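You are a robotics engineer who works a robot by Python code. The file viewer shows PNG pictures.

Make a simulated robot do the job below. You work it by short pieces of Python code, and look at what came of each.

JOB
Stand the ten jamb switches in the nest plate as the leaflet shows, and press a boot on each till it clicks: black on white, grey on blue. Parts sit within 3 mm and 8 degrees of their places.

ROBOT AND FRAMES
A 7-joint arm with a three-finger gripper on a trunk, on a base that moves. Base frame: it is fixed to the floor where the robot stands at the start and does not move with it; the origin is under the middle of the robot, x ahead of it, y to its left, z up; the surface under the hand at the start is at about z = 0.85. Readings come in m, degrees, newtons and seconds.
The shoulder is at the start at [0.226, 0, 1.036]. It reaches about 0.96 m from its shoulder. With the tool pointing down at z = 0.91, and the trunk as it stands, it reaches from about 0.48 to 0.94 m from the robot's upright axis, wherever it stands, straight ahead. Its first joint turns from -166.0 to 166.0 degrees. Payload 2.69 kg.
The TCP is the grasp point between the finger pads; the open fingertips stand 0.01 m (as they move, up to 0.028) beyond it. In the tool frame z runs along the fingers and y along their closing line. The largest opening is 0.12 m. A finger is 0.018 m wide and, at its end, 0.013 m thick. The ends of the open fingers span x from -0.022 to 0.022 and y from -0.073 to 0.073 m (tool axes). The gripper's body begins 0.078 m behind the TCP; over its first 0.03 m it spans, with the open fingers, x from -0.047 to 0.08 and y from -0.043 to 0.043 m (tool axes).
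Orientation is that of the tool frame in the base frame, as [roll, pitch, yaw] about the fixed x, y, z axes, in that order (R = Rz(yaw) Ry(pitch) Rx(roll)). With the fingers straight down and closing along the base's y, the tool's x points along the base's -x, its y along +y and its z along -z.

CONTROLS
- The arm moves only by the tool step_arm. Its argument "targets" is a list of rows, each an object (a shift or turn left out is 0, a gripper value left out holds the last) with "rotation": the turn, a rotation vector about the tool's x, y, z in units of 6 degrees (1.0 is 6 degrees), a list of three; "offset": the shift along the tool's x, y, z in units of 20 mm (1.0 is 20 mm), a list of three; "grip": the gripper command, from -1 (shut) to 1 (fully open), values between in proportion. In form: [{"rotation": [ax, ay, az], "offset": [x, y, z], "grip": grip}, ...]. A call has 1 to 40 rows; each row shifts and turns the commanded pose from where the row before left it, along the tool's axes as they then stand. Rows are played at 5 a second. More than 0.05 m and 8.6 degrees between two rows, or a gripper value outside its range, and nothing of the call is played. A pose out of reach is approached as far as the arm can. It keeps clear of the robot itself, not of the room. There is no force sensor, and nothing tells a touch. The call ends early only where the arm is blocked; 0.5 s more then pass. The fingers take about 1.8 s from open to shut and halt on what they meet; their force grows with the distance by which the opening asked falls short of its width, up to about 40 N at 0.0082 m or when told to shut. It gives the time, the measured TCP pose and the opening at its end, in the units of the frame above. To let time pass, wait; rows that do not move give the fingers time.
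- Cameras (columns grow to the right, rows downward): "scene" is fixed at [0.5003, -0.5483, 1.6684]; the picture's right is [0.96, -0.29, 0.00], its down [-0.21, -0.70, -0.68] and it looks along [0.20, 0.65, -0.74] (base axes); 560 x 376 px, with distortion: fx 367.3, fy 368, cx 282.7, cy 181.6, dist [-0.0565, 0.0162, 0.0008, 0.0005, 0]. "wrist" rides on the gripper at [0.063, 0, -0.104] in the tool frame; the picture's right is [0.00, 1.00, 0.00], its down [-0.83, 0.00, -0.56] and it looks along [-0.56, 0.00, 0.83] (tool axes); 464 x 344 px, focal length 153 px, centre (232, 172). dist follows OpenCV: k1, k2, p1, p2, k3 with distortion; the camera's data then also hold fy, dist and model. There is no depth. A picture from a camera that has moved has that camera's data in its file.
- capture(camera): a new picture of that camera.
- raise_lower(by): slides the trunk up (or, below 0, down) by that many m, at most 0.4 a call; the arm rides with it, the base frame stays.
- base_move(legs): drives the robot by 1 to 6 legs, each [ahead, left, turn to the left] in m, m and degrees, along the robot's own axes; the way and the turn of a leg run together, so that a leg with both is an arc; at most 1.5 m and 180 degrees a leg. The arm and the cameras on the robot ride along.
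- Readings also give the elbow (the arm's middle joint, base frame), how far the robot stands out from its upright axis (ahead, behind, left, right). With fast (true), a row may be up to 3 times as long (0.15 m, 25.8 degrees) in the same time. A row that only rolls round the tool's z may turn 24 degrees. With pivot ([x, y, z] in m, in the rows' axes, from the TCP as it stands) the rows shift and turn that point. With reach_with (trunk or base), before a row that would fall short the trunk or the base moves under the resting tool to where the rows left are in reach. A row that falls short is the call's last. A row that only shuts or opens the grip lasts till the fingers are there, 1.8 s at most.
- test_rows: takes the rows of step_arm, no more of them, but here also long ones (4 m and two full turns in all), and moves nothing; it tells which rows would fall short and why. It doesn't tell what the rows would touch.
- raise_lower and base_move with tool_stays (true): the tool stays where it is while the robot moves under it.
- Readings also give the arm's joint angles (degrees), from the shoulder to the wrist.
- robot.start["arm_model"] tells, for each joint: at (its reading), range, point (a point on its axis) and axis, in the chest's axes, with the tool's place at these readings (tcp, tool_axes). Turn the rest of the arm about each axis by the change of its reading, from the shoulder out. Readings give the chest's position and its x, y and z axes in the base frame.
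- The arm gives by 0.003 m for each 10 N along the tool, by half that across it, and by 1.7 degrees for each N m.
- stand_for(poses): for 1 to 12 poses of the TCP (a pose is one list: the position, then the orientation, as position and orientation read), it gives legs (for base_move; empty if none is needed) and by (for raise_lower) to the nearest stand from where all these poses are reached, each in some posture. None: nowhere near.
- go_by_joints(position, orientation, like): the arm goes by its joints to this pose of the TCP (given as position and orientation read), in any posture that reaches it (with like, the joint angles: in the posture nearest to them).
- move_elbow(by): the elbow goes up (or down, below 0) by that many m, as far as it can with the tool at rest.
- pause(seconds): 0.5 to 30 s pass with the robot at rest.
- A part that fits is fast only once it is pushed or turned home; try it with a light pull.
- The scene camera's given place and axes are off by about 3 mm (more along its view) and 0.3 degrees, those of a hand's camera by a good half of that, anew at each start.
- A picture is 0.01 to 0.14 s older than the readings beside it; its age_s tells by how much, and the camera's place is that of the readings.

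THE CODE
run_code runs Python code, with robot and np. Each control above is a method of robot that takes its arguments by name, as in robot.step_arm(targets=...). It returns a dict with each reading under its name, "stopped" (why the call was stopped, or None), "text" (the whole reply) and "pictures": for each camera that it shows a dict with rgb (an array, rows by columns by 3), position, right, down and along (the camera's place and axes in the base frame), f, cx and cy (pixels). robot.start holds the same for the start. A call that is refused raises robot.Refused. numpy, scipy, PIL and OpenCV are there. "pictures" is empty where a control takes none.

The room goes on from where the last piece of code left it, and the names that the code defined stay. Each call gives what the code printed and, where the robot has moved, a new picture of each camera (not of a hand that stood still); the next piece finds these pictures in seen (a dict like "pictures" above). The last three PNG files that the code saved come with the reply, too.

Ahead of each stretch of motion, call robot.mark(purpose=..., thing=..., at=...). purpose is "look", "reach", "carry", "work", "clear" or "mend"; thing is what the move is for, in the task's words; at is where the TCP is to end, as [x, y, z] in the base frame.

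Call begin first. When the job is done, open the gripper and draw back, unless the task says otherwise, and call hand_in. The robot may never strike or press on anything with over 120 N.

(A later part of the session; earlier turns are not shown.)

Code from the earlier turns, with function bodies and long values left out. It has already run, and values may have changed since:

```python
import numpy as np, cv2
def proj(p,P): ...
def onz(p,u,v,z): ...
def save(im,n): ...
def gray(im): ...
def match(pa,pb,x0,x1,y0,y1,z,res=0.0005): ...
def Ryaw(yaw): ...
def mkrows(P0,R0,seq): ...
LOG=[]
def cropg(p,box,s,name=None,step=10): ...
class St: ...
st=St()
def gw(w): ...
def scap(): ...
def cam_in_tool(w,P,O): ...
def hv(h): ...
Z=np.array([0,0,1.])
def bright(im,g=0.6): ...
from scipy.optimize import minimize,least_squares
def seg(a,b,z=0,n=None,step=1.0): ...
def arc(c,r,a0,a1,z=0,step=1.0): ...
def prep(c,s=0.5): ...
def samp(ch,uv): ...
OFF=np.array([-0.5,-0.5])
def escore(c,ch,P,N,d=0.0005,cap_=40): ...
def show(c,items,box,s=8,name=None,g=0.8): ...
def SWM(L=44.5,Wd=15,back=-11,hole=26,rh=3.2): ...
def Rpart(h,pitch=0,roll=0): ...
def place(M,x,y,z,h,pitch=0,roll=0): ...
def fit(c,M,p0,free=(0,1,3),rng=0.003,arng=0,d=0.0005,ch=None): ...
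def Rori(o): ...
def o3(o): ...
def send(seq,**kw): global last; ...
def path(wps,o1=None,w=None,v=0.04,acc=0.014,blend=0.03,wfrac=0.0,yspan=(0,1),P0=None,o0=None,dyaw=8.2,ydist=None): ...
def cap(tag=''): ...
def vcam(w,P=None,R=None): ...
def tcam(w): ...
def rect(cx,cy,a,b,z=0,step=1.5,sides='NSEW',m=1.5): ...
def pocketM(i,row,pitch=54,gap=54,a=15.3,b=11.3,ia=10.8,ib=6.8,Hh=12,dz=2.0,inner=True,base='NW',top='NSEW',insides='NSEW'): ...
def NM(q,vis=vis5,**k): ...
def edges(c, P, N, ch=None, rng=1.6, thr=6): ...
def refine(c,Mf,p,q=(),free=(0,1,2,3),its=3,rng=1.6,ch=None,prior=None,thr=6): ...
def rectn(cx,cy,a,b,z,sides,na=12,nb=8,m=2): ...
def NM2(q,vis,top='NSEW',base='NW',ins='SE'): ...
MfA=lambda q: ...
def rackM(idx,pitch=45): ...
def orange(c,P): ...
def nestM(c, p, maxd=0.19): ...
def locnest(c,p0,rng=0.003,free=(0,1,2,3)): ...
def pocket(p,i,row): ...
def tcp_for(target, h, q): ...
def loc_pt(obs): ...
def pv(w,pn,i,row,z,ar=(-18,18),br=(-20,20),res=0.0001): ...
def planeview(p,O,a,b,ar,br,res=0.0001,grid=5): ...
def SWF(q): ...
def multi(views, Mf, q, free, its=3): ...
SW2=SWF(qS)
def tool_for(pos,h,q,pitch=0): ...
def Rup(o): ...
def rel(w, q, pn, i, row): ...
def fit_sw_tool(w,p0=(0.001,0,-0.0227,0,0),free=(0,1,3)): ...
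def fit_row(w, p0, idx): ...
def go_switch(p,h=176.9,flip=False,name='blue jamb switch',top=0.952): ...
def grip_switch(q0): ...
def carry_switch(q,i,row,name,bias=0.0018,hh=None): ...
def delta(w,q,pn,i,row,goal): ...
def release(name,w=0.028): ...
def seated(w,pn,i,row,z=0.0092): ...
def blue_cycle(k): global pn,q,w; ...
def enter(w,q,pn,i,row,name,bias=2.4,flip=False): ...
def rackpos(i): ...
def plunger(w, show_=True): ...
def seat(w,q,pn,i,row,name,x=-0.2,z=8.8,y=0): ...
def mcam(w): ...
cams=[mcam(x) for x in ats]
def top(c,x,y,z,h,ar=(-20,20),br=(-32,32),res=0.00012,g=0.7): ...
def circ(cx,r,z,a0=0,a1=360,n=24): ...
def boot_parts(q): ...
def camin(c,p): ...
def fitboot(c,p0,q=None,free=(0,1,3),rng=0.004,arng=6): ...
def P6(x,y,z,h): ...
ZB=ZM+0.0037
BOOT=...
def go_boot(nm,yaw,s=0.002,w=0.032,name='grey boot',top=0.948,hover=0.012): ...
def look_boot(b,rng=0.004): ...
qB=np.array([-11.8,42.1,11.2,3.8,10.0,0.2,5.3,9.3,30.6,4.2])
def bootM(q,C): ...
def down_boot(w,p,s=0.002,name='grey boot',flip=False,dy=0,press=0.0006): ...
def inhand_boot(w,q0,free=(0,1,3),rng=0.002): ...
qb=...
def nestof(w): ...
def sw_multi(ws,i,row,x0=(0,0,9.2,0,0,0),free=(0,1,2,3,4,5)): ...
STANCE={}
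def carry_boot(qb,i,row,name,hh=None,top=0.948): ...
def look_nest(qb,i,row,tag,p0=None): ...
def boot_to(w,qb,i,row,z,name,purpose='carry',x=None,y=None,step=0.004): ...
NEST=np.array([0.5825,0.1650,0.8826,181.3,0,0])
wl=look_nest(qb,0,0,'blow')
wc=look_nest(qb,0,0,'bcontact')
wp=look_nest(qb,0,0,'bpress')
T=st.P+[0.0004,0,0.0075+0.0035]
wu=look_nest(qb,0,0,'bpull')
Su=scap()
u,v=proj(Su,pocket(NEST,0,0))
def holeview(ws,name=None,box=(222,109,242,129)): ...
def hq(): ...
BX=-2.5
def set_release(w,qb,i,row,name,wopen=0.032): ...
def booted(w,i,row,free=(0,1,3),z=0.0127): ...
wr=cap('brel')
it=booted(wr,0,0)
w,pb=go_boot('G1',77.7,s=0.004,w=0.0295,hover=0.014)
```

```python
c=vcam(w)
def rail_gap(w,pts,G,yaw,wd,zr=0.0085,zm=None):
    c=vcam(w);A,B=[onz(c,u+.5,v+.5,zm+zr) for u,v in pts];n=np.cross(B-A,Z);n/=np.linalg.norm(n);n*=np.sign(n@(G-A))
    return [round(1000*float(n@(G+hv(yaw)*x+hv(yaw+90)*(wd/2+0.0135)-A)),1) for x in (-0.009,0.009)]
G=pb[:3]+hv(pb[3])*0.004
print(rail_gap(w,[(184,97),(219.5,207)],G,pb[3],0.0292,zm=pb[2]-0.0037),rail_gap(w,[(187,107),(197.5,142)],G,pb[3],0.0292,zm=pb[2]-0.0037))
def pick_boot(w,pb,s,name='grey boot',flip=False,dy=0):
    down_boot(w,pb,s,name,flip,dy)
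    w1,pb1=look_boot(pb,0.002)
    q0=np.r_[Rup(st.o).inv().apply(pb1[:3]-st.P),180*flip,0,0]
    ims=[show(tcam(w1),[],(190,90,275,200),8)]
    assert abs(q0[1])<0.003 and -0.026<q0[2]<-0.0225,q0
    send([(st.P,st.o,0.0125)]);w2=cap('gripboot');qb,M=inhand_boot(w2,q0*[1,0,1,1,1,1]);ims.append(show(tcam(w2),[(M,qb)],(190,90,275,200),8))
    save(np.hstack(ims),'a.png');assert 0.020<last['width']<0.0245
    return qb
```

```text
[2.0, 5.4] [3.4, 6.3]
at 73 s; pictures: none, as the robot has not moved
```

```python
qb=pick_boot(w,pb,0.005,dy=-0.0004)
def place_boot(qb,i,row,name,hh=None):
    wh=carry_boot(qb,i,row,name,hh)
    r_=rel(wh,qb,wh['pn'],i,row)[0];assert abs(r_[0]-BX)<4.5 and abs(r_[1])<4 and abs(wh['qb'][0]-qb[0])<0.001
    sx=STANCE.get((i,row),np.zeros(6))
    boot_to(wh,qb,i,row,16.2,name,x=BX+0.5*max(0,sx[4])*0.3)
    wl=look_nest(qb,i,row,'blow');return wh,wl
wh,wl=place_boot(qb,1,0,'grey boot')
it=[booted(x,0,0,free=(0,1,3,4)) for x in (wh,wl)]
show(vcam(wl),it[1:],(140,85,275,190),9,'b.png')
```

```text
t 74.8 cmd [0.8076 0.0367 0.8862] [77.2  0.   0. ] err mm [1.2 0.5 1.3] deg [0.   0.   0.14] w 0.0292 j [57.8, 107.0, -93.6, 92.5, -73.1, 85.9, -43.8] 
boot [ 0.8054  0.0316  0.8628 77.1527  0.      0.    ] (np.float64(0.3086319073761573), np.float64(0.9104477611940298)) free z [ 0.8053  0.0313  0.8616 77.0809  0.      0.    ] in tool [ -5.4    0.98 -23.44]
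t 75.8 cmd [0.8076 0.0367 0.8862] [77.2  0.   0. ] err mm [1.  0.2 1.2] deg [0.   0.   0.14] w 0.0234 j [57.9, 107.0, -93.6, 92.5, -73.2, 85.9, -43.8] 
in hand [ -5.12   0.46 -23.44  -0.67   0.     0.  ] (np.float64(0.3032007062713109), np.float64(0.7910447761194029))
t 79.6 cmd [0.5787 0.2178 0.9315] [182.1   0.    0. ] err mm [0.2 1.2 0.8] deg [-0.3  -0.01  0.13] w 0.0234 j [56.8, 104.6, -70.8, 135.2, -66.2, 92.9, -100.8] 
in hand [ -5.22  -0.09 -23.44  -0.22   0.     0.  ] (np.float64(0.29841695205374996), np.float64(0.8507462686567164))
nest [  0.5826   0.1656   0.8836 180.9596   0.       0.    ] (np.float64(0.18464261982922414), np.float64(0.8855421686746988)) 332 rel (array([-2.11,  0.55, 24.51]), array([0.  , 0.  , 0.44]))
t 80.7 cmd [0.5784 0.2182 0.9232] [181.7   0.    0. ] err mm [1.5 1.8 0.7] deg [-0.3  -0.01 -0.13] w 0.0234 j [56.7, 104.2, -72.1, 135.7, -67.4, 92.2, -100.1] 
in hand [ -5.18  -0.11 -23.44  -0.11   0.     0.  ] (np.float64(0.37128025045134017), np.float64(0.8432835820895522))
nest [  0.5824   0.1653   0.8834 181.1503   0.       0.    ] (np.float64(0.18902965076154413), np.float64(0.9122807017543859)) 342 rel (array([-2.27, -0.11, 16.39]), array([ 0.  ,  0.  , -0.09]))
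booted 0 0 [-0.69 -0.75 12.7 ] [ 2.5 10.5  0. ] (np.float64(0.22096174894164242), np.float64(0.813953488372093))
booted 0 0 [-0.69 -0.8  12.7 ] [2.6 9.7 0. ] (np.float64(0.17895469980550088), np.float64(0.7480314960629921))
at 81 s; pictures: scene, wrist, a.png, b.png
```

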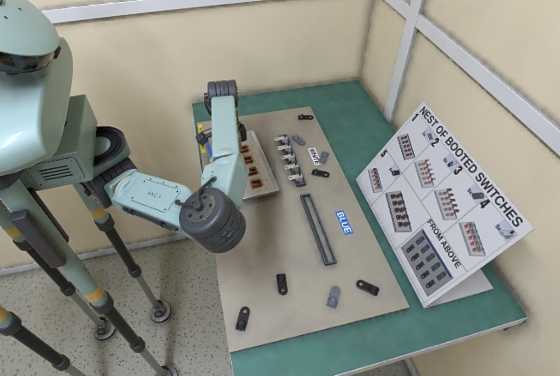

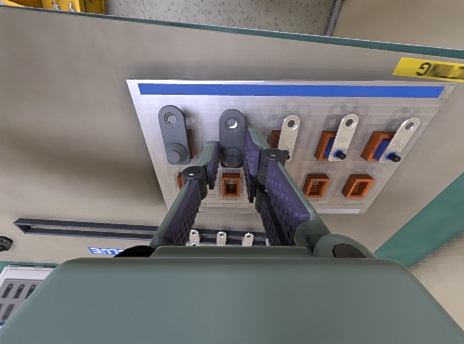

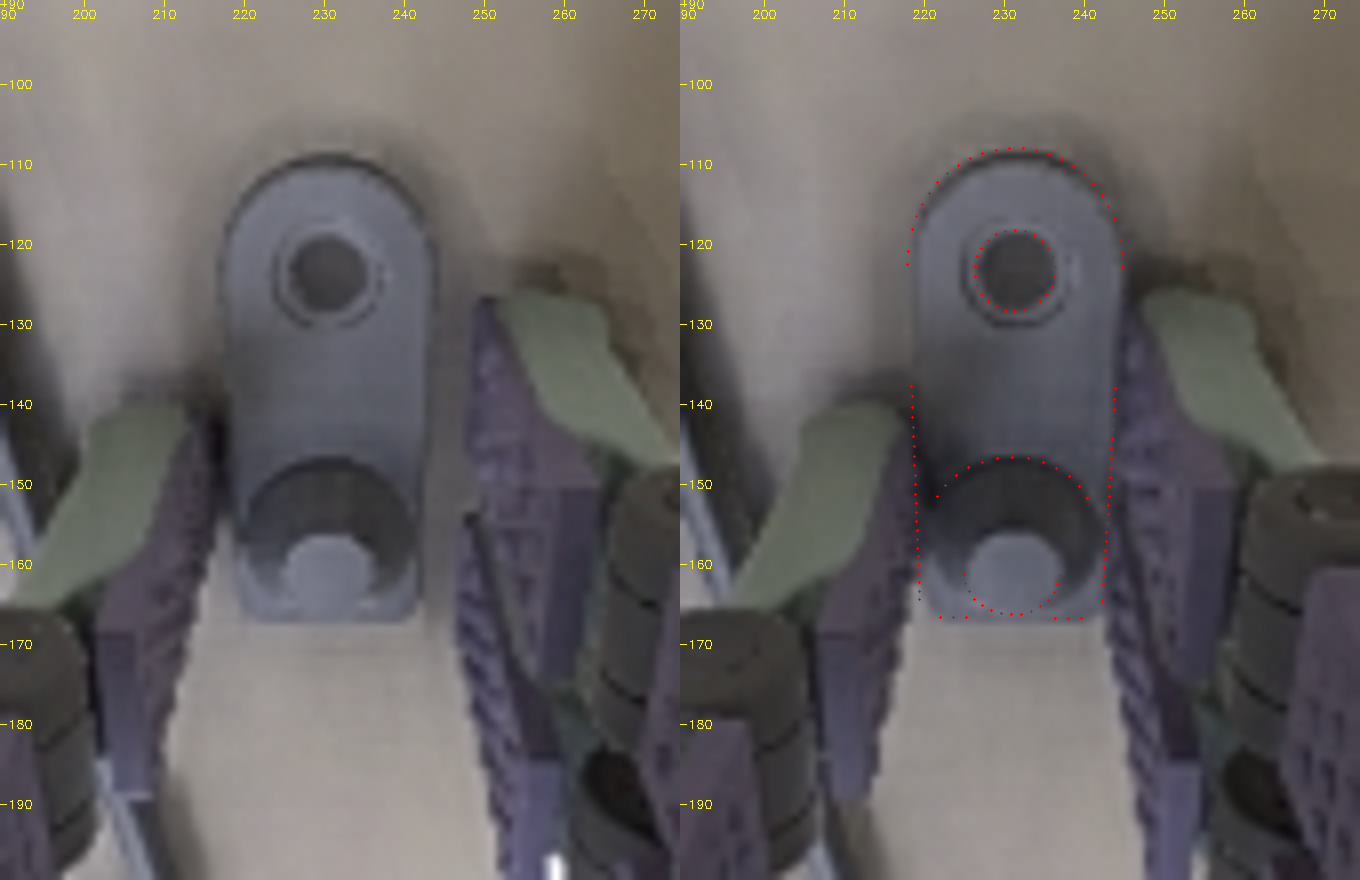

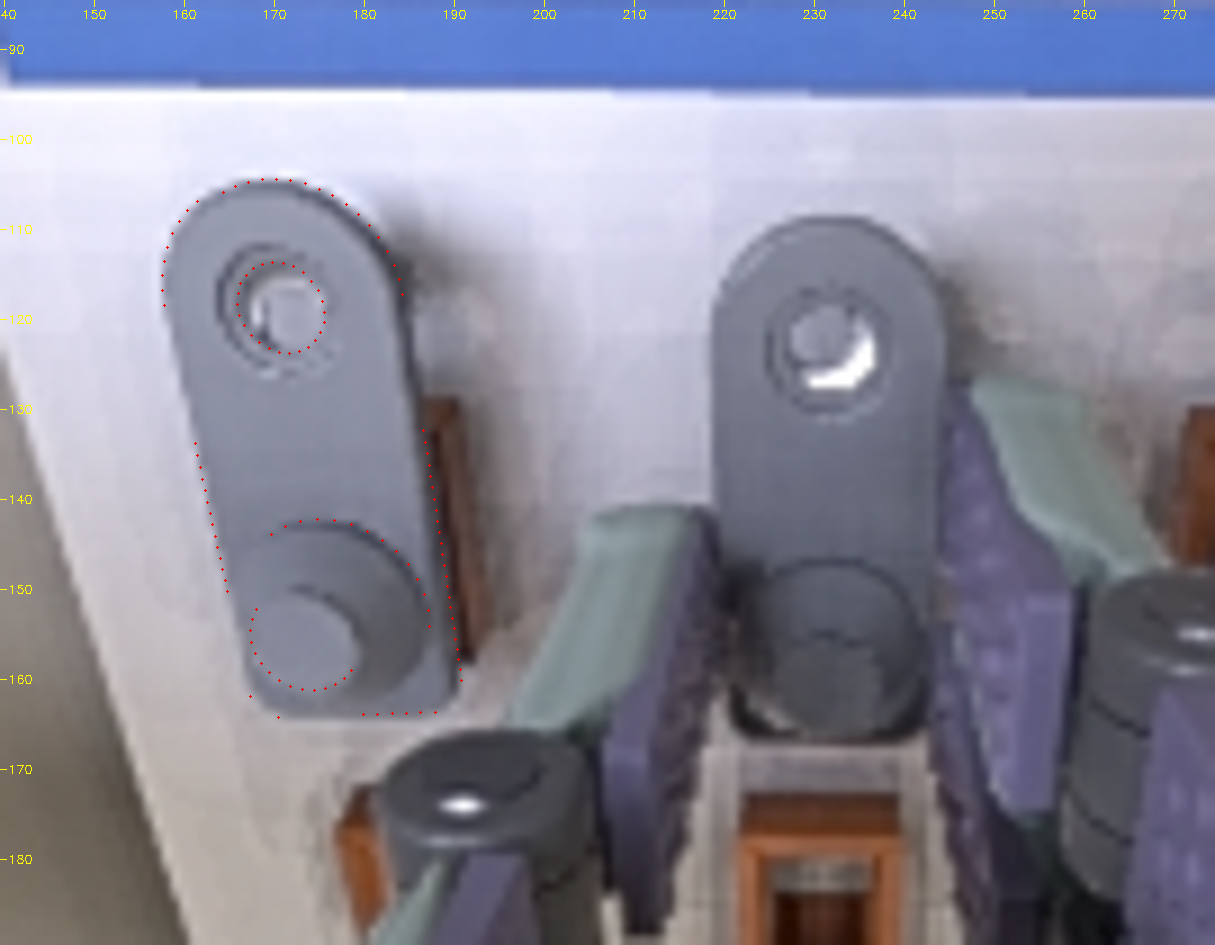

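```python
def boot_multi(ws,i,row,x0=(-1,0,12.7,0,4,0),free=(0,1,2,3,4)):
    x=np.array(x0,float);cs=[vcam(w) for w in ws];chs=[prep(c) for c in cs];pns=[nestof(w) for w in ws];fr=list(free)
    def pose(x,pn): h=pn[3]+180*row;return np.r_[pocket(pn,i,row)+Rpart(h).apply(x[:3]/1000),h+x[3],x[4],x[5]]
    Ms=[bootM(qB,camin(c,pose(x,pn))) for c,pn in zip(cs,pns)]
    best=max([(sum(escore(c,ch,*place(M,*pose(x+d,pn))) for c,ch,pn,M in zip(cs,chs,pns,Ms)),tuple(x+d)) for d in [np.array([dx,dy,0,0,dx*2.5,0]) for dx in (-1.5,-1,-0.5,0,0.5,1) for dy in (-0.6,0,0.6)]]);x=np.array(best[1])
    for it in range(4):
        E=[edges(c,*place(M,*pose(x,pn)),ch=ch,rng=1.2,thr=4) for c,ch,pn,M in zip(cs,chs,pns,Ms)]
        def res(d):
            xx=x.copy();xx[fr]+=d
            return np.concatenate([(((proj(c,place(M,*pose(xx,pn))[0])+OFF-e)*n).sum(1))[ok] for c,pn,M,(e,n,ok) in zip(cs,pns,Ms,E)]+[0.05*d])
        o=least_squares(res,np.zeros(len(fr)),loss='cauchy',f_scale=0.3);x[fr]+=o.x
    return np.round(x,2)
print(boot_multi([wr,wh,wl],0,0))
BV=[wr,wh,wl]
def press_pull(wl,qb,i,row,name):
    boot_to(wl,qb,i,row,5.8,name,purpose='work',step=0.003)
    wp=look_nest(qb,i,row,'bpress');r_=rel(wp,qb,wp['pn'],i,row)[0]
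    assert r_[2]<13.6,r_
    T=st.P+[0,0,(12.7-5.8+4.5)/1000]
    robot.mark(purpose='work',thing=name,at=T.tolist())
    send([(st.P+(T-st.P)*f,st.o,None) for f in (0.45,0.8,1)])
    wu=look_nest(qb,i,row,'bpull')
    holeview([wl,wp,wu],'b.png',hb(qb))
    save(np.hstack([bright(cropg(x,(205,95,260,195),8),0.8) for x in (wl,wp,wu)]),'a.png')
    return wp,wu
def hb(qb):
    u,v=proj(tcam(LOG[-1]),qb[:3]+hv(qb[3])*0.0306);return (int(u)-10,int(v)-10,int(u)+10,int(v)+10)
wp,wu=press_pull(wl,qb,1,0,'grey boot')
print(boot_multi([wr,wh,wl,wp,wu],0,0))
```

```text
[-0.84 -0.53 12.51  1.93  9.44  0.  ]
t 81.9 cmd [0.5787 0.2179 0.9126] [181.9   0.    0. ] err mm [1.5 1.4 5.2] deg [-0.49 -0.42 -0.22] w 0.0234 j [56.7, 103.9, -72.8, 136.1, -68.4, 91.8, -99.9] 
in hand [ -5.12  -0.1  -23.44   0.31   0.     0.  ] (np.float64(0.3659030466473757), np.float64(0.8507462686567164))
nest [  0.5822   0.1655   0.8771 181.2704   0.       0.    ] (np.float64(0.19107966964282974), np.float64(0.8964497041420119)) 338 rel (array([-2.76,  0.41, 12.15]), array([ 0.  ,  0.  , -0.02]))
t 82.9 cmd [0.5787 0.2179 0.924 ] [181.9   0.    0. ] err mm [1.  0.1 0.6] deg [-0.2  -0.01 -0.32] w 0.0234 j [56.8, 104.2, -71.9, 135.7, -67.3, 92.4, -100.1] 
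in hand [ -5.05  -0.08 -23.44   0.92   0.     0.  ] (np.float64(0.43241278515706016), np.float64(0.7761194029850746))
nest [  0.5826   0.1658   0.8832 181.2788   0.       0.    ] (np.float64(0.1926615746127872), np.float64(0.9022988505747126)) 348 rel (array([-2.33,  0.71, 17.36]), array([ 0.  ,  0.  , -0.03]))
[-0.96 -0.56 12.46  2.22  9.25  0.  ]
at 83 s; pictures: scene, wrist, b.png, a.png
```

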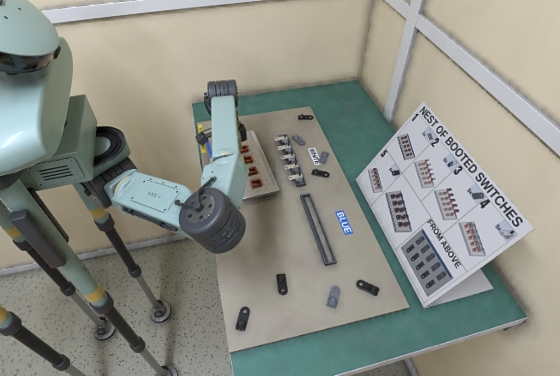

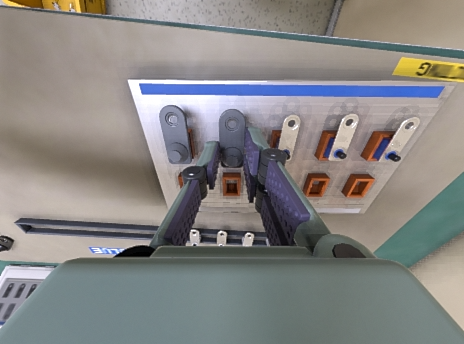

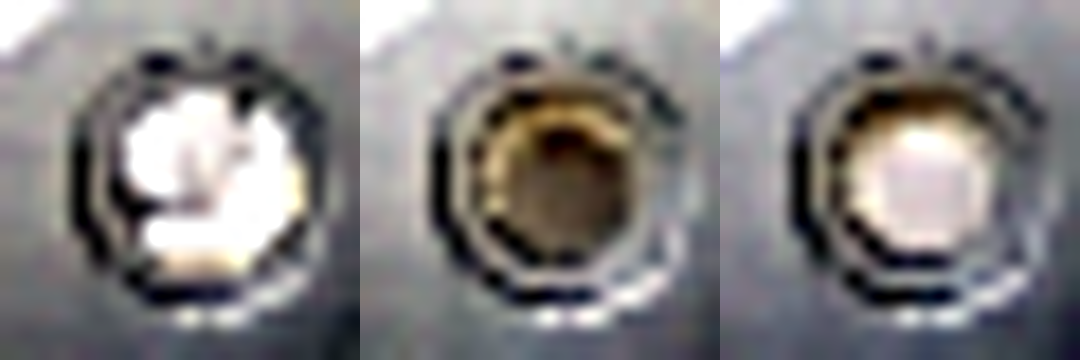

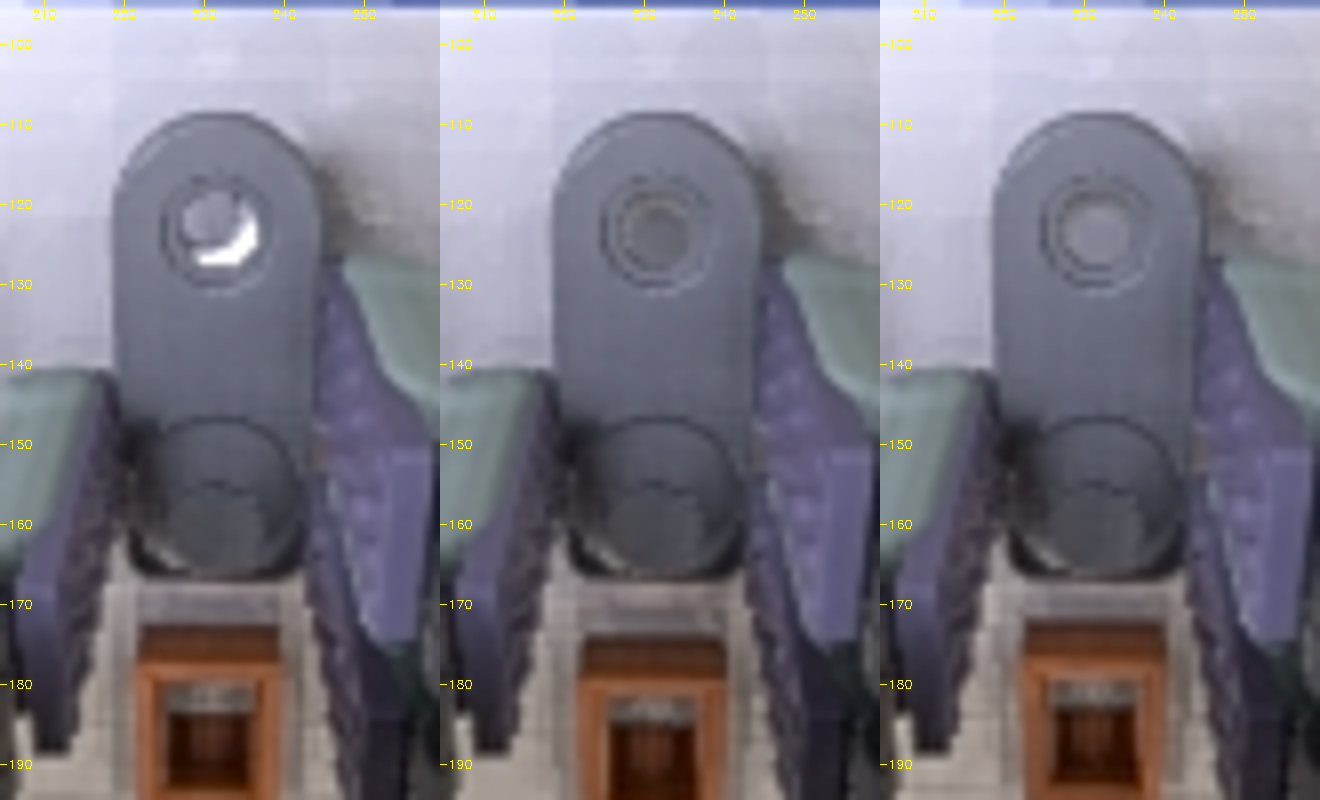

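```python
def set_release(w,qb,i,row,name,wopen=0.031):
    d,e=delta(w,qb,w['pn'],i,row,(BX-0.2,0,11.0));T=st.P+d*[1,0.5,1]
    robot.mark(purpose='carry',thing=name,at=T.tolist());send([(st.P+(T-st.P)*0.6,st.o,None),(T,st.o,None)])
    ws=look_nest(qb,i,row,'bset')
    robot.mark(purpose='clear',thing=name,at=T.tolist());send([(T,st.o,wopen)])
    wr=cap('brel');return ws,wr
ws1,wr1=set_release(wu,qb,1,0,'grey boot')
for x in (ws1,wr1): print(boot_multi([x],1,0,x0=(-2,0,12.6,0,1.5,0),free=(0,1,3,4)))
save(np.hstack([bright(cropg(x,(150,90,260,180),7),0.8) for x in (ws1,wr1)]),'b.png')
w,pb=go_boot('G3',53.4,w=0.031)
```

```text
t 83.6 cmd [0.579  0.2183 0.9177] [181.9   0.    0. ] err mm [1.2 0.2 3.6] deg [-0.5   0.08 -0.22] w 0.0234 j [56.5, 103.9, -72.8, 135.8, -68.0, 92.1, -100.0] 
in hand [ -5.13  -0.06 -23.44   0.32   0.     0.  ] (np.float64(0.3375322716843286), np.float64(0.7910447761194029))
nest [  0.5825   0.1657   0.8824 181.3537   0.       0.    ] (np.float64(0.20245391527861228), np.float64(0.8967551622418879)) 339 rel (array([-2.9 ,  0.22, 11.84]), array([ 0. ,  0. , -0.1]))
t 84.2 cmd [0.579  0.2183 0.9177] [181.9   0.    0. ] err mm [ 2.3  2.  -0.8] deg [ 0.1  -0.1  -0.22] w 0.0311 j [56.9, 103.6, -72.8, 136.1, -68.3, 91.7, -100.1] 
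[-2.89 -0.29 12.6   0.83  2.61  0.  ]
[-0.71 -0.02 12.6   0.72  9.81  0.  ]
t 88.5 cmd [ 0.718  -0.2246  0.8994] [53.4  0.   0. ] err mm [0.3 1.3 1. ] deg [-0.08  0.06 -0.  ] w 0.0311 j [82.6, 103.4, -90.1, 84.6, -76.7, 91.2, -51.3] 
boot [ 0.7184 -0.2277  0.8627 52.6886  0.      0.    ] (np.float64(0.21417936921663763), np.float64(0.7941176470588235)) free z [ 0.7184 -0.2277  0.8626 52.6837  0.      0.    ] in tool [ -2.25  -2.2  -36.69]
at 88 s; pictures: scene, wrist, b.png, a.png
```

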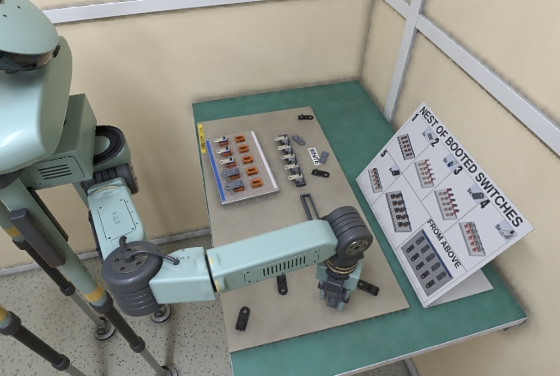

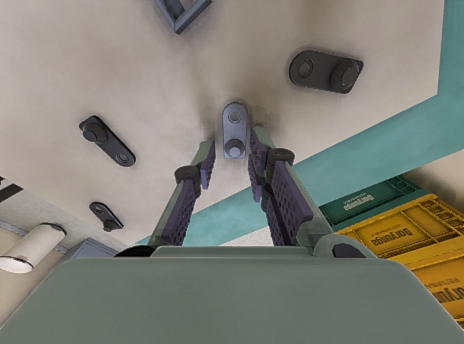

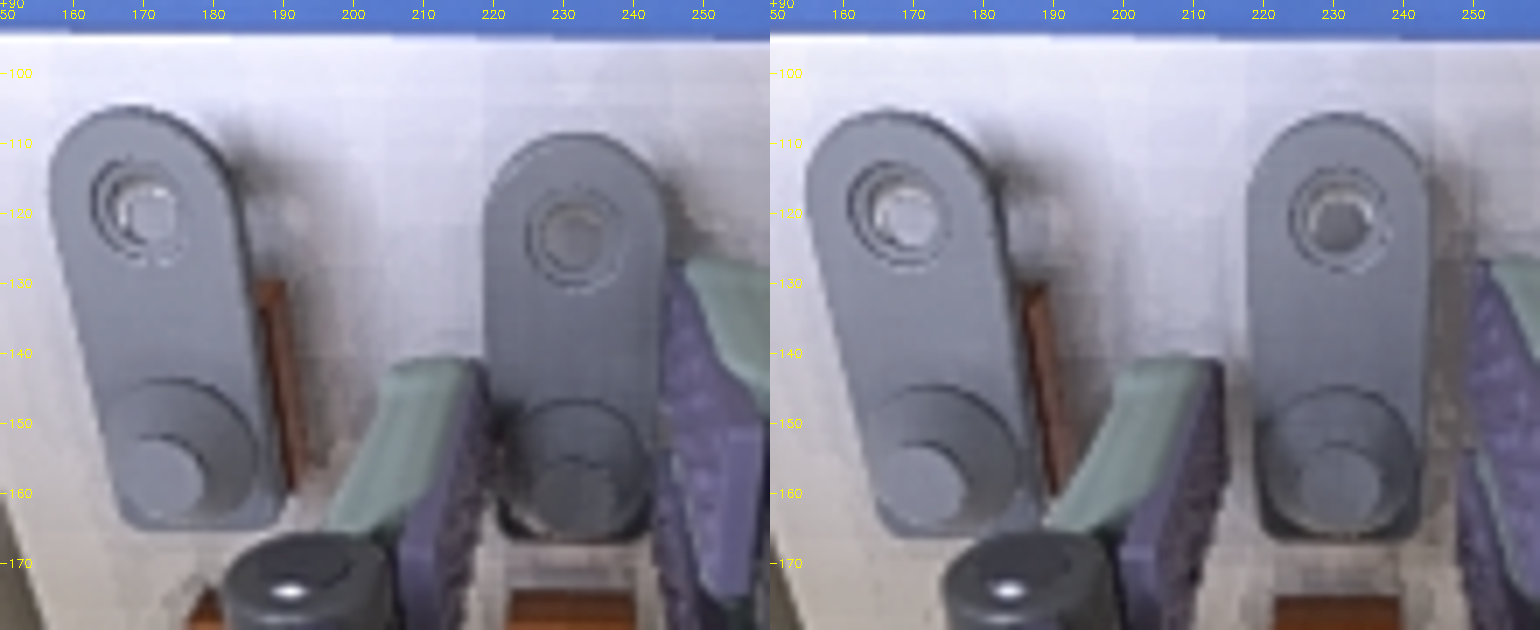

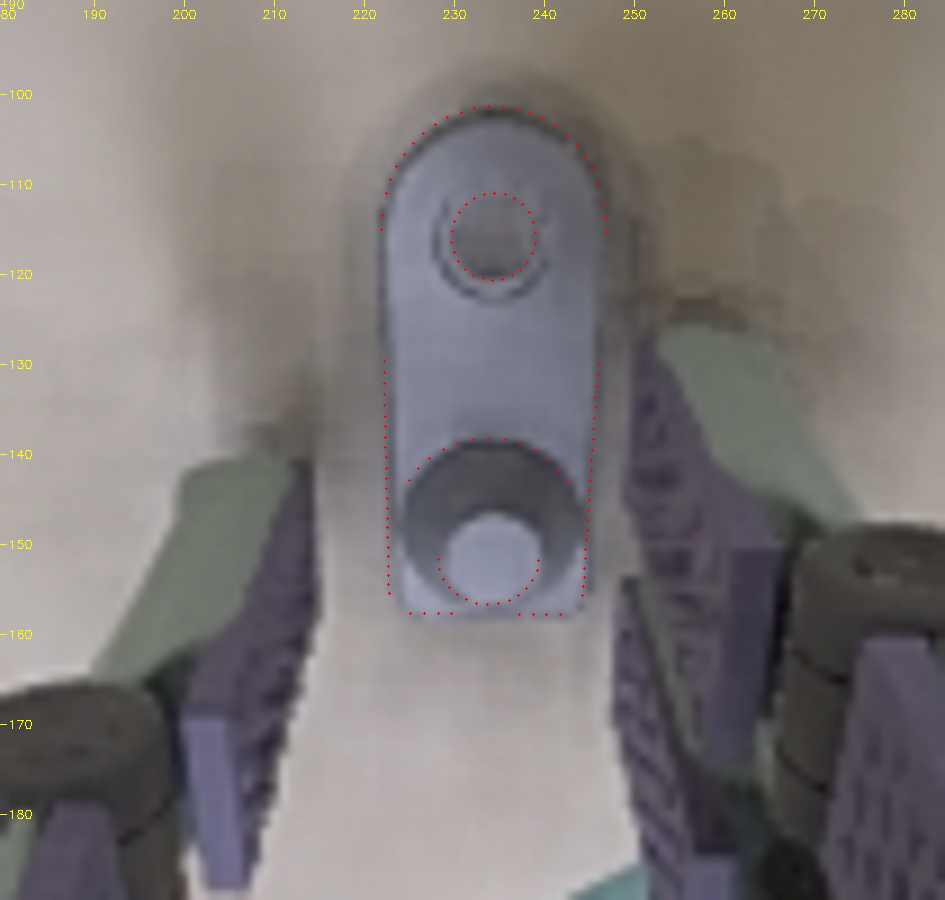

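```python
qb=pick_boot(w,pb,0.002)
wh,wl=place_boot(qb,2,0,'grey boot')
r_=rel(wl,qb,wl['pn'],2,0)[0];assert abs(r_[0]-BX)<2.2 and abs(r_[1])<1.8,r_
wp,wu=press_pull(wl,qb,2,0,'grey boot')
print('boot0',boot_multi([wr,wr1,wh,wl,wp,wu],0,0),'boot1',boot_multi([wr1,wh,wl,wp,wu],1,0))
show(vcam(wl),[],(80,90,270,180),8,'c.png')
```

```text
t 89.6 cmd [ 0.7196 -0.2261  0.8864] [52.7  0.   0. ] err mm [1.5 0.2 0.5] deg [-0.22  0.04 -0.09] w 0.0311 j [82.3, 102.4, -91.1, 84.4, -77.6, 90.1, -50.6] 
boot [ 0.7186 -0.2274  0.8629 54.1546  0.      0.    ] (np.float64(0.283933196240818), np.float64(0.8148148148148148)) free z [ 0.7184 -0.228   0.8602 54.7653  0.      0.    ] in tool [ -1.59   0.05 -23.54]
t 90.5 cmd [ 0.7196 -0.2261  0.8864] [52.7  0.   0. ] err mm [1.4 0.2 0.6] deg [-0.22  0.04 -0.09] w 0.023 j [82.3, 102.4, -91.1, 84.4, -77.6, 90.2, -50.6] 
in hand [ -1.45  -0.23 -23.54  -0.16   0.     0.  ] (np.float64(0.195942613437532), np.float64(0.8888888888888888))
t 95.0 cmd [0.5812 0.2698 0.9316] [181.3   0.    0. ] err mm [3.6 0.9 1.7] deg [-0.11  0.3  -0.12] w 0.023 j [47.2, 106.7, -73.4, 131.7, -66.4, 90.7, -94.1] 
in hand [ -1.65  -0.15 -23.54   0.12   0.     0.  ] (np.float64(0.2936508894549068), np.float64(0.9029850746268657))
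nest [  0.5812   0.1647   0.8823 181.2645   0.       0.    ] (np.float64(0.10876341801242535), np.float64(0.8984126984126984)) 315 rel (array([-3.71, -0.24, 25.82]), array([ 0.  ,  0.  , -0.11]))
t 96.1 cmd [0.58   0.2698 0.922 ] [181.3   0.    0. ] err mm [1.  1.2 0.8] deg [-0.    0.1   0.02] w 0.023 j [47.1, 106.3, -74.6, 132.6, -67.7, 89.9, -93.5] 
in hand [ -1.71  -0.15 -23.54   0.23   0.     0.  ] (np.float64(0.29707470687986326), np.float64(0.7313432835820896))
nest [  0.5816   0.1643   0.8821 181.288    0.       0.    ] (np.float64(0.10957865312629156), np.float64(0.9009287925696594)) 323 rel (array([-2.16, -0.79, 16.39]), array([ 0.  ,  0.  , -0.17]))
t 97.4 cmd [0.5803 0.2694 0.9114] [181.3   0.    0. ] err mm [1.8 1.1 9.2] deg [ 0.2  -0.2  -0.31] w 0.023 j [47.2, 105.9, -75.2, 132.9, -68.5, 89.5, -93.3] 
in hand [ -1.63  -0.12 -23.54   0.09   0.     0.  ] (np.float64(0.20674071608138309), np.float64(0.7611940298507462))
nest [  0.5817   0.1643   0.8746 181.3122   0.       0.    ] (np.float64(0.10535149106786577), np.float64(0.8849840255591054)) 313 rel (array([-2.42, -0.31, 13.28]), array([ 0.  ,  0.  , -0.17]))
t 98.4 cmd [0.5803 0.2694 0.9228] [181.3   0.    0. ] err mm [1.6 0.8 0.2] deg [ 0.1   0.2  -0.01] w 0.023 j [47.2, 106.2, -74.4, 132.6, -67.6, 90.0, -93.5] 
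in hand [ -1.62  -0.11 -23.54   0.06   0.     0.  ] (np.float64(0.2506307728411869), np.float64(0.8074074074074075))
nest [  0.5817   0.1645   0.8822 181.2689   0.       0.    ] (np.float64(0.10208237398818625), np.float64(0.877742946708464)) 319 rel (array([-2.42, -0.15, 17.07]), array([ 0.  ,  0.  , -0.12]))
boot0 [-1.04 -0.69 12.51  2.36  6.97  0.  ] boot1 [-0.68 -0.63 13.48  2.15  9.18  0.  ]
at 98 s; pictures: scene, wrist, b.png, a.png, c.png
```

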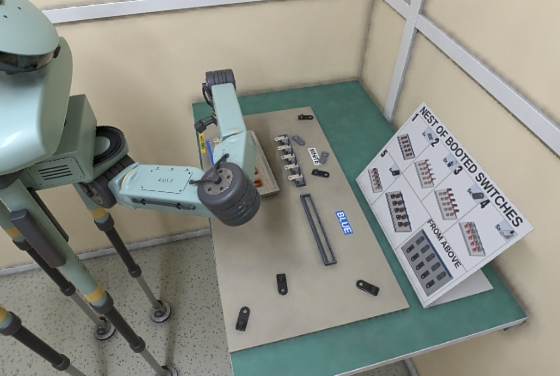

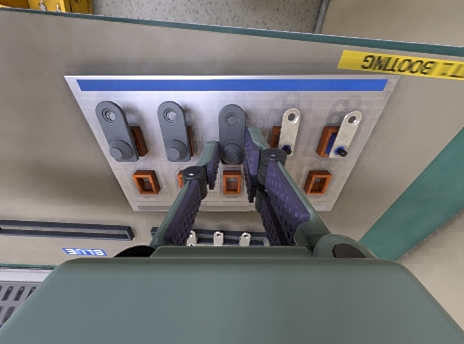

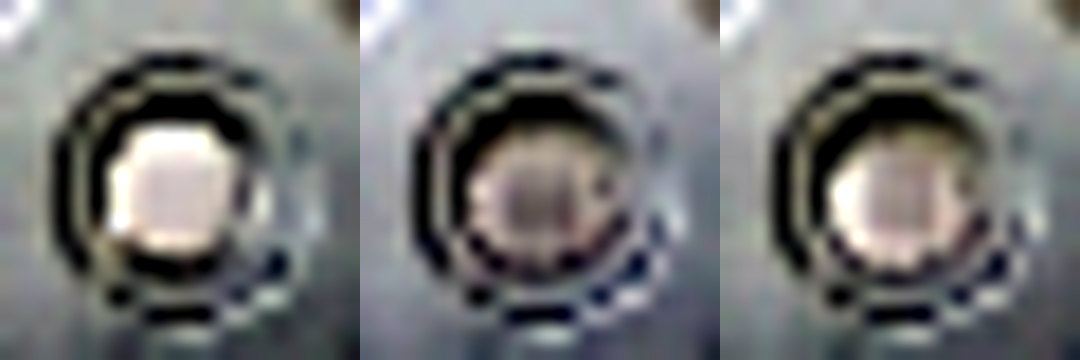

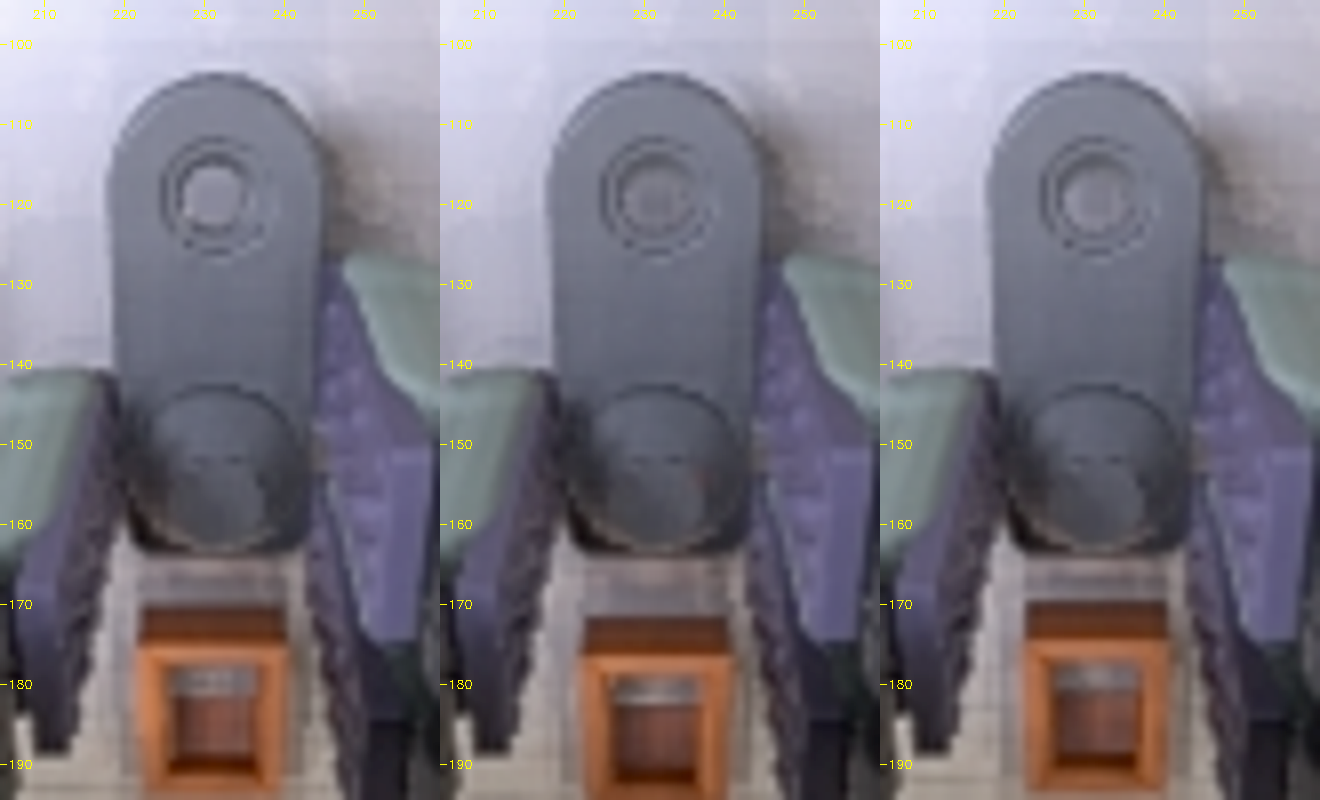

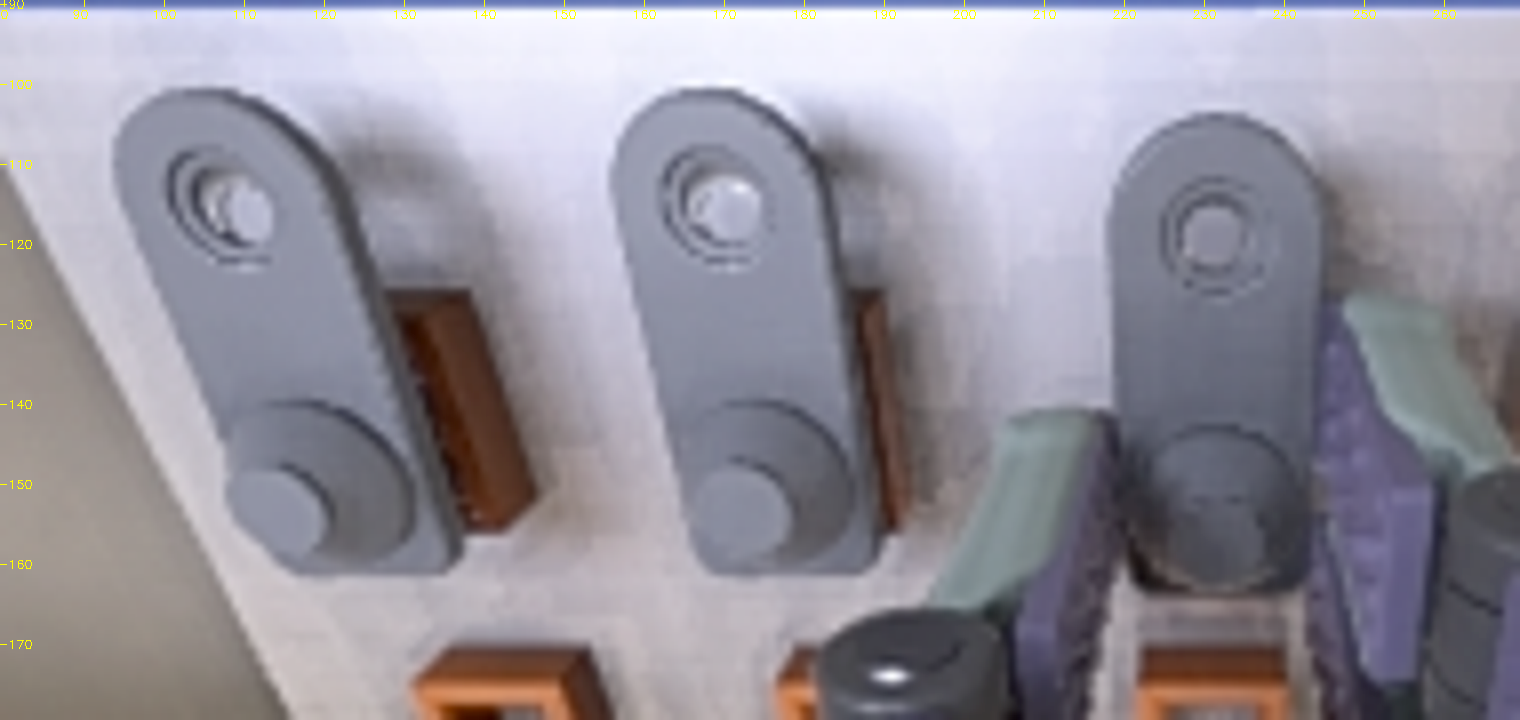

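```python
ws2,wr2=set_release(wu,qb,2,0,'grey boot')
def side_lean(ws,i,row,x0):
    # only the two straight sides; free offsets per view and side, shared yaw and pitch
    rows=[];x=np.array(x0,float)
    for w in ws:
        c=vcam(w);pn=nestof(w);h=pn[3]+180*row;p=np.r_[pocket(pn,i,row)+Rpart(h).apply(x[:3]/1000),h+x[3],x[4],0];C=camin(c,p);ch=prep(c,0.6)
        for sg in (1,-1):
            z=-3.8 if sg*C[1]>11 else -0.6
            M=seg((-8 if (z<-1 or abs(C[1])<60) else 12,sg*11.2),(30,sg*11.2),z,n=50);P,N=place(M,*p);e,n,ok=edges(c,P,N,ch=ch,rng=1.6,thr=5)
            if ok.mean()<0.8: continue
            Q=np.array([onz(c,u+.5,v+.5,p[2]) for u,v in e[ok]]);L=Rpart(h).inv().apply(Q-p[:3])*1000
            o=least_squares(lambda k:L[:,1]-k[0]*L[:,0]-k[1],[0,sg*11],loss='cauchy',f_scale=0.15)
            Cw=Rpart(h).inv().apply(c['position']-p[:3])*1000
            rows.append(((Cw[1]-sg*11.2)/Cw[2],np.degrees(np.arctan(o.x[0]))))
    R=np.array(rows);k=np.polyfit(R[:,0],R[:,1],1);print(np.round(R.T,2));return 'yaw %.1f pitch %.1f'%(k[1],k[0])
print(side_lean([wr,wr1,wl,wu,wr2],0,0,(-0.9,-0.5,12.5,1.5,6)))
print(side_lean([wr1,wl,wu,wr2],1,0,(-0.7,-0.3,12.7,1,6)))
for x in (ws2,wr2): print(boot_multi([x],2,0,x0=(-2,0,12.6,0,1.5,0),free=(0,1,3,4)))
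for yw,p in ((233.3,BOOT['G4']),(53.3,BOOT['G4'])):
    seq=[([st.P[0],st.P[1],0.948],st.R,None),([p[0],p[1],0.948],Rori((181+yw)/2),None),([p[0],p[1],0.89],Rori(yw),None)]
    print(yw,robot.test_rows(targets=mkrows(st.P,st.R,seq))['text'])
```

```text
t 99.0 cmd [0.5806 0.2693 0.9168] [181.3   0.    0. ] err mm [0.9 1.6 2.9] deg [ 0.1   0.1  -0.01] w 0.023 j [47.2, 105.9, -75.0, 132.9, -68.3, 89.7, -93.4] 
in hand [ -1.65  -0.15 -23.54   0.18   0.     0.  ] (np.float64(0.2126900458586901), np.float64(0.753731343283582))
nest [  0.5821   0.1644   0.8797 181.2874   0.       0.    ] (np.float64(0.10246929448742881), np.float64(0.9177215189873418)) 316 rel (array([-2.32, -0.13, 13.48]), array([ 0.  ,  0.  , -0.14]))
t 99.8 cmd [0.5806 0.2693 0.9168] [181.3   0.    0. ] err mm [1.7 1.6 0.7] deg [ 0.1   0.1  -0.11] w 0.0315 j [47.2, 105.8, -75.3, 133.0, -68.6, 89.5, -93.3] 
[[-0.08  0.09 -0.5  -0.32 -0.88 -0.87 -0.71 -0.92 -0.74]
 [ 0.31  3.16 -1.83  0.36 -3.36 -3.33 -2.58 -3.64 -2.44]]
yaw 1.8 pitch 6.0
[[-0.09  0.09 -0.49 -0.32 -0.48 -0.31 -0.5  -0.33]
 [-0.24  1.56 -1.95  2.06 -1.92  1.78 -2.02  2.49]]
yaw 1.8 pitch 5.1
[-2.79 -0.02 12.6   0.56  5.52  0.  ]
[-1.14 -0.04 12.6   0.94  7.4   0.  ]
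233.3 would fall short: row 3 (row 3: joint 7 at its end (1 is at the shoulder); short by 0.033 m and 15.0 degrees; another posture of the arm reaches the last pose; with reach_with the robot looks for a place from which the rows are in reach)
53.3 every row is in reach
at 100 s; pictures: scene, wrist
```

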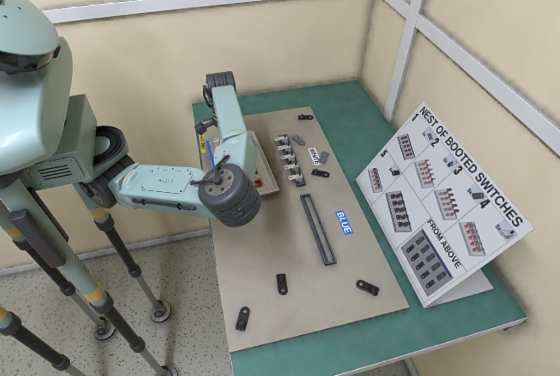

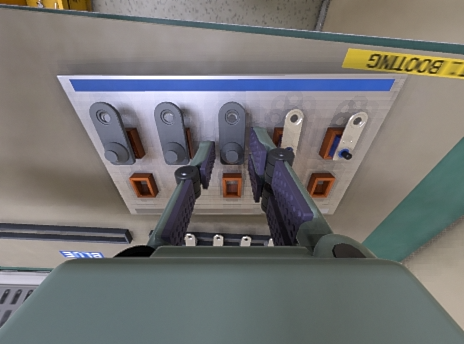

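```python
w,pb=go_boot('G5',111.2,s=0.011,w=0.0285,hover=0.018)
show(vcam(w),[],(130,80,330,220),7,'b.png')
```

```text
t 102.6 cmd [0.8205 0.3355 0.9054] [111.2   0.    0. ] err mm [2.5 1.8 0.5] deg [-0.35  0.08  0.1 ] w 0.0315 j [21.8, 106.5, -93.0, 81.7, -73.3, 89.8, -51.9] 
boot [  0.8148   0.3473   0.8628 -68.7299   0.       0.    ] (np.float64(0.2492569582497486), np.float64(0.9492753623188406)) free z [  0.8147   0.3478   0.8638 -68.8761   0.       0.    ] in tool [ 12.97   1.05 -42.56]
at 103 s; pictures: scene, wrist, a.png, b.png
```

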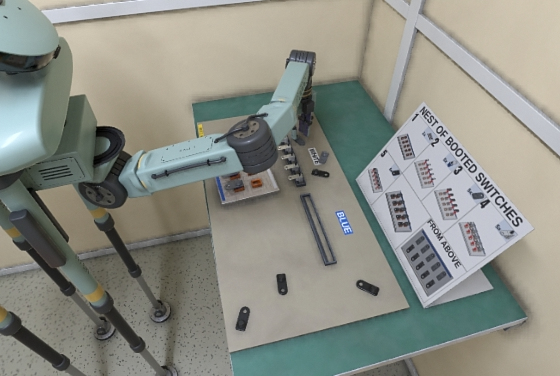

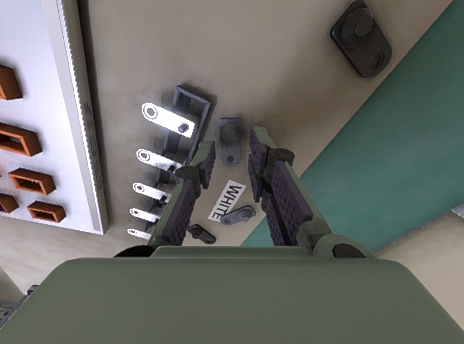

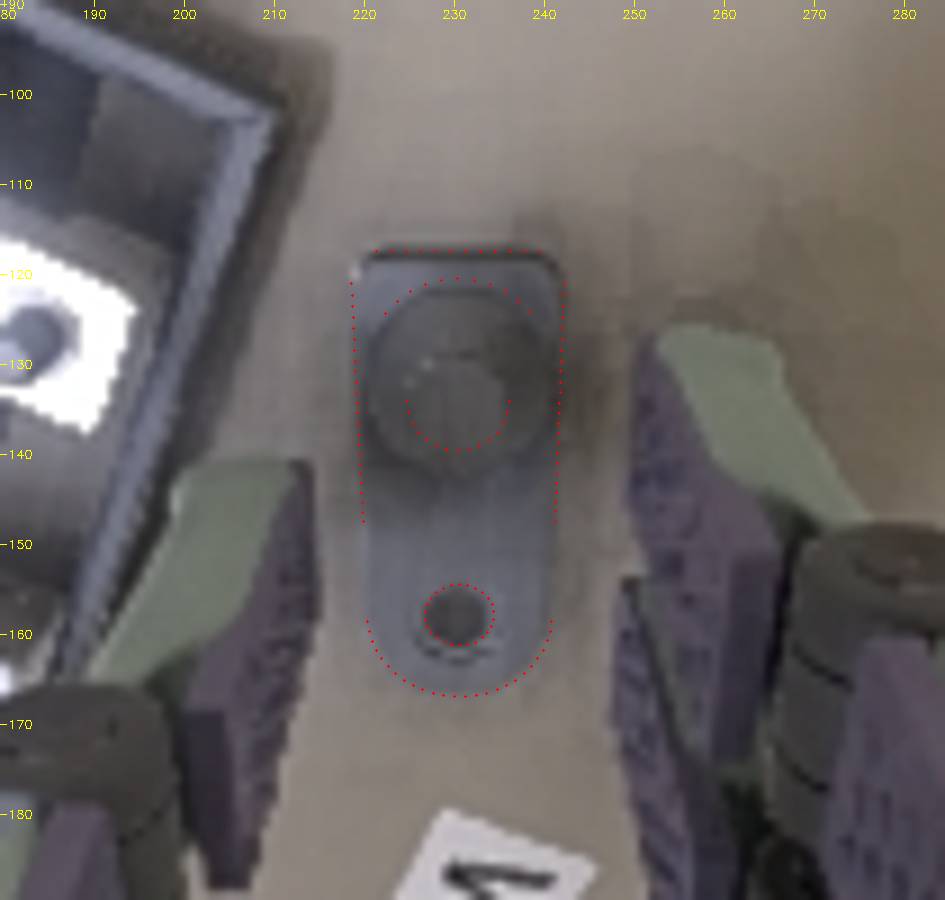

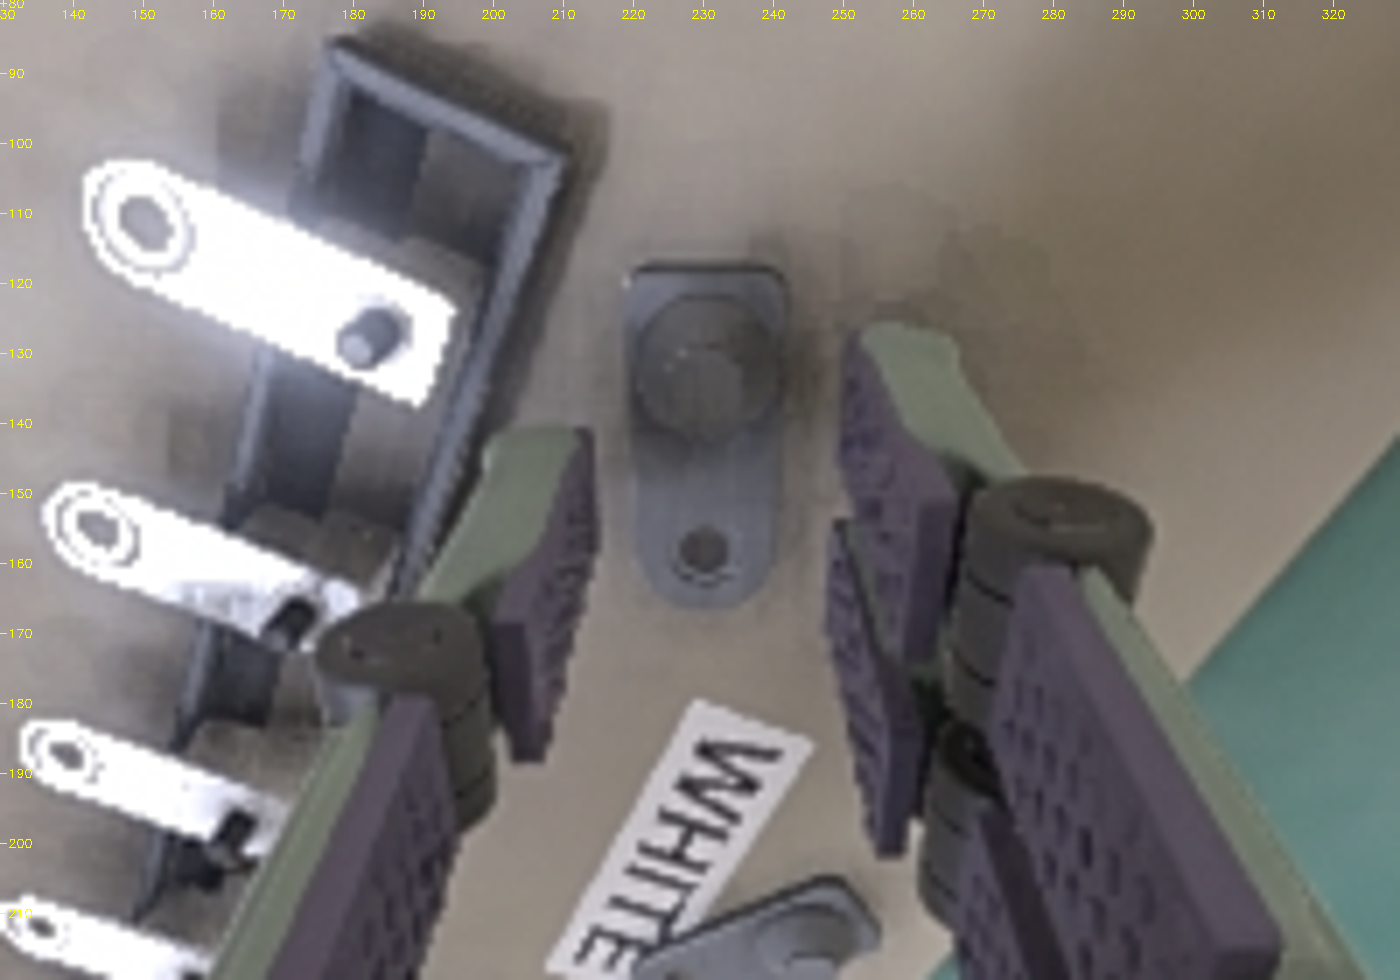

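```python
for s_ in (0.006,0.009,0.012):
    G=pb[:3]+hv(pb[3])*s_
    print(s_,[rail_gap(w,[(209.8,104.5),(190.5,157)],G,pb[3]+180,wd,zr=0.011,zm=pb[2]-0.0037) for wd in (0.028,0.0315)])
cm=mcam(w)
for nm,p0 in (('K5',P6(0.875,0.437,ZB,-15)),('G4',BOOT['G4'])):
    p,M,s=fitboot(cm,p0,rng=0.012 if nm=='K5' else 0.004,arng=6);print(nm,np.round(p,4),s)
    if nm=='K5':BOOT[nm]=p;show(cm,[(M,p)],(320,0,400,85),8,'a.png')
def rowM(idx):
    o=[]
    for i in idx:
        P,N=place(SW2,0,0,0,0,4);o.append(np.c_[P*1000+[0,45*i,0],N[:,:2]])
    return np.vstack(o)
p,_=fit(cm,rowM([0,2,3]),[0.7765,0.343,0.8788,176.9],rng=0.004);print(refine(cm,rowM([0,2,3]),p))
p,_=fit(cams[0],rowM([2,3,4]),[0.7765,0.343,0.8788,176.9],rng=0.004);print(refine(cams[0],rowM([2,3,4]),p))
```

```text
0.006 [[8.1, 0.4], [6.6, -1.2]]
0.009 [[9.4, 1.7], [7.8, 0.1]]
0.012 [[10.7, 3.0], [9.1, 1.4]]
K5 [  0.8724   0.45     0.8634 -15.0089   0.       0.    ] (np.float64(0.09859190163217874), np.float64(0.8857142857142857))
G4 [  0.8809   0.2446   0.8634 232.2283   0.       0.    ] (np.float64(0.19203392648647957), np.float64(0.9405940594059405))
(array([  0.7741048 ,   0.34269837,   0.87973156, 176.7004053 ,   0.        ,   0.        ]), array([], dtype=float64), (np.float64(0.208252471696927), np.float64(0.872093023255814)))
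(array([  0.77407296,   0.34143584,   0.87879992, 176.95859259,   0.        ,   0.        ]), array([], dtype=float64), (np.float64(0.19691630687320344), np.float64(0.8488372093023255)))
at 103 s; pictures: a.png
```

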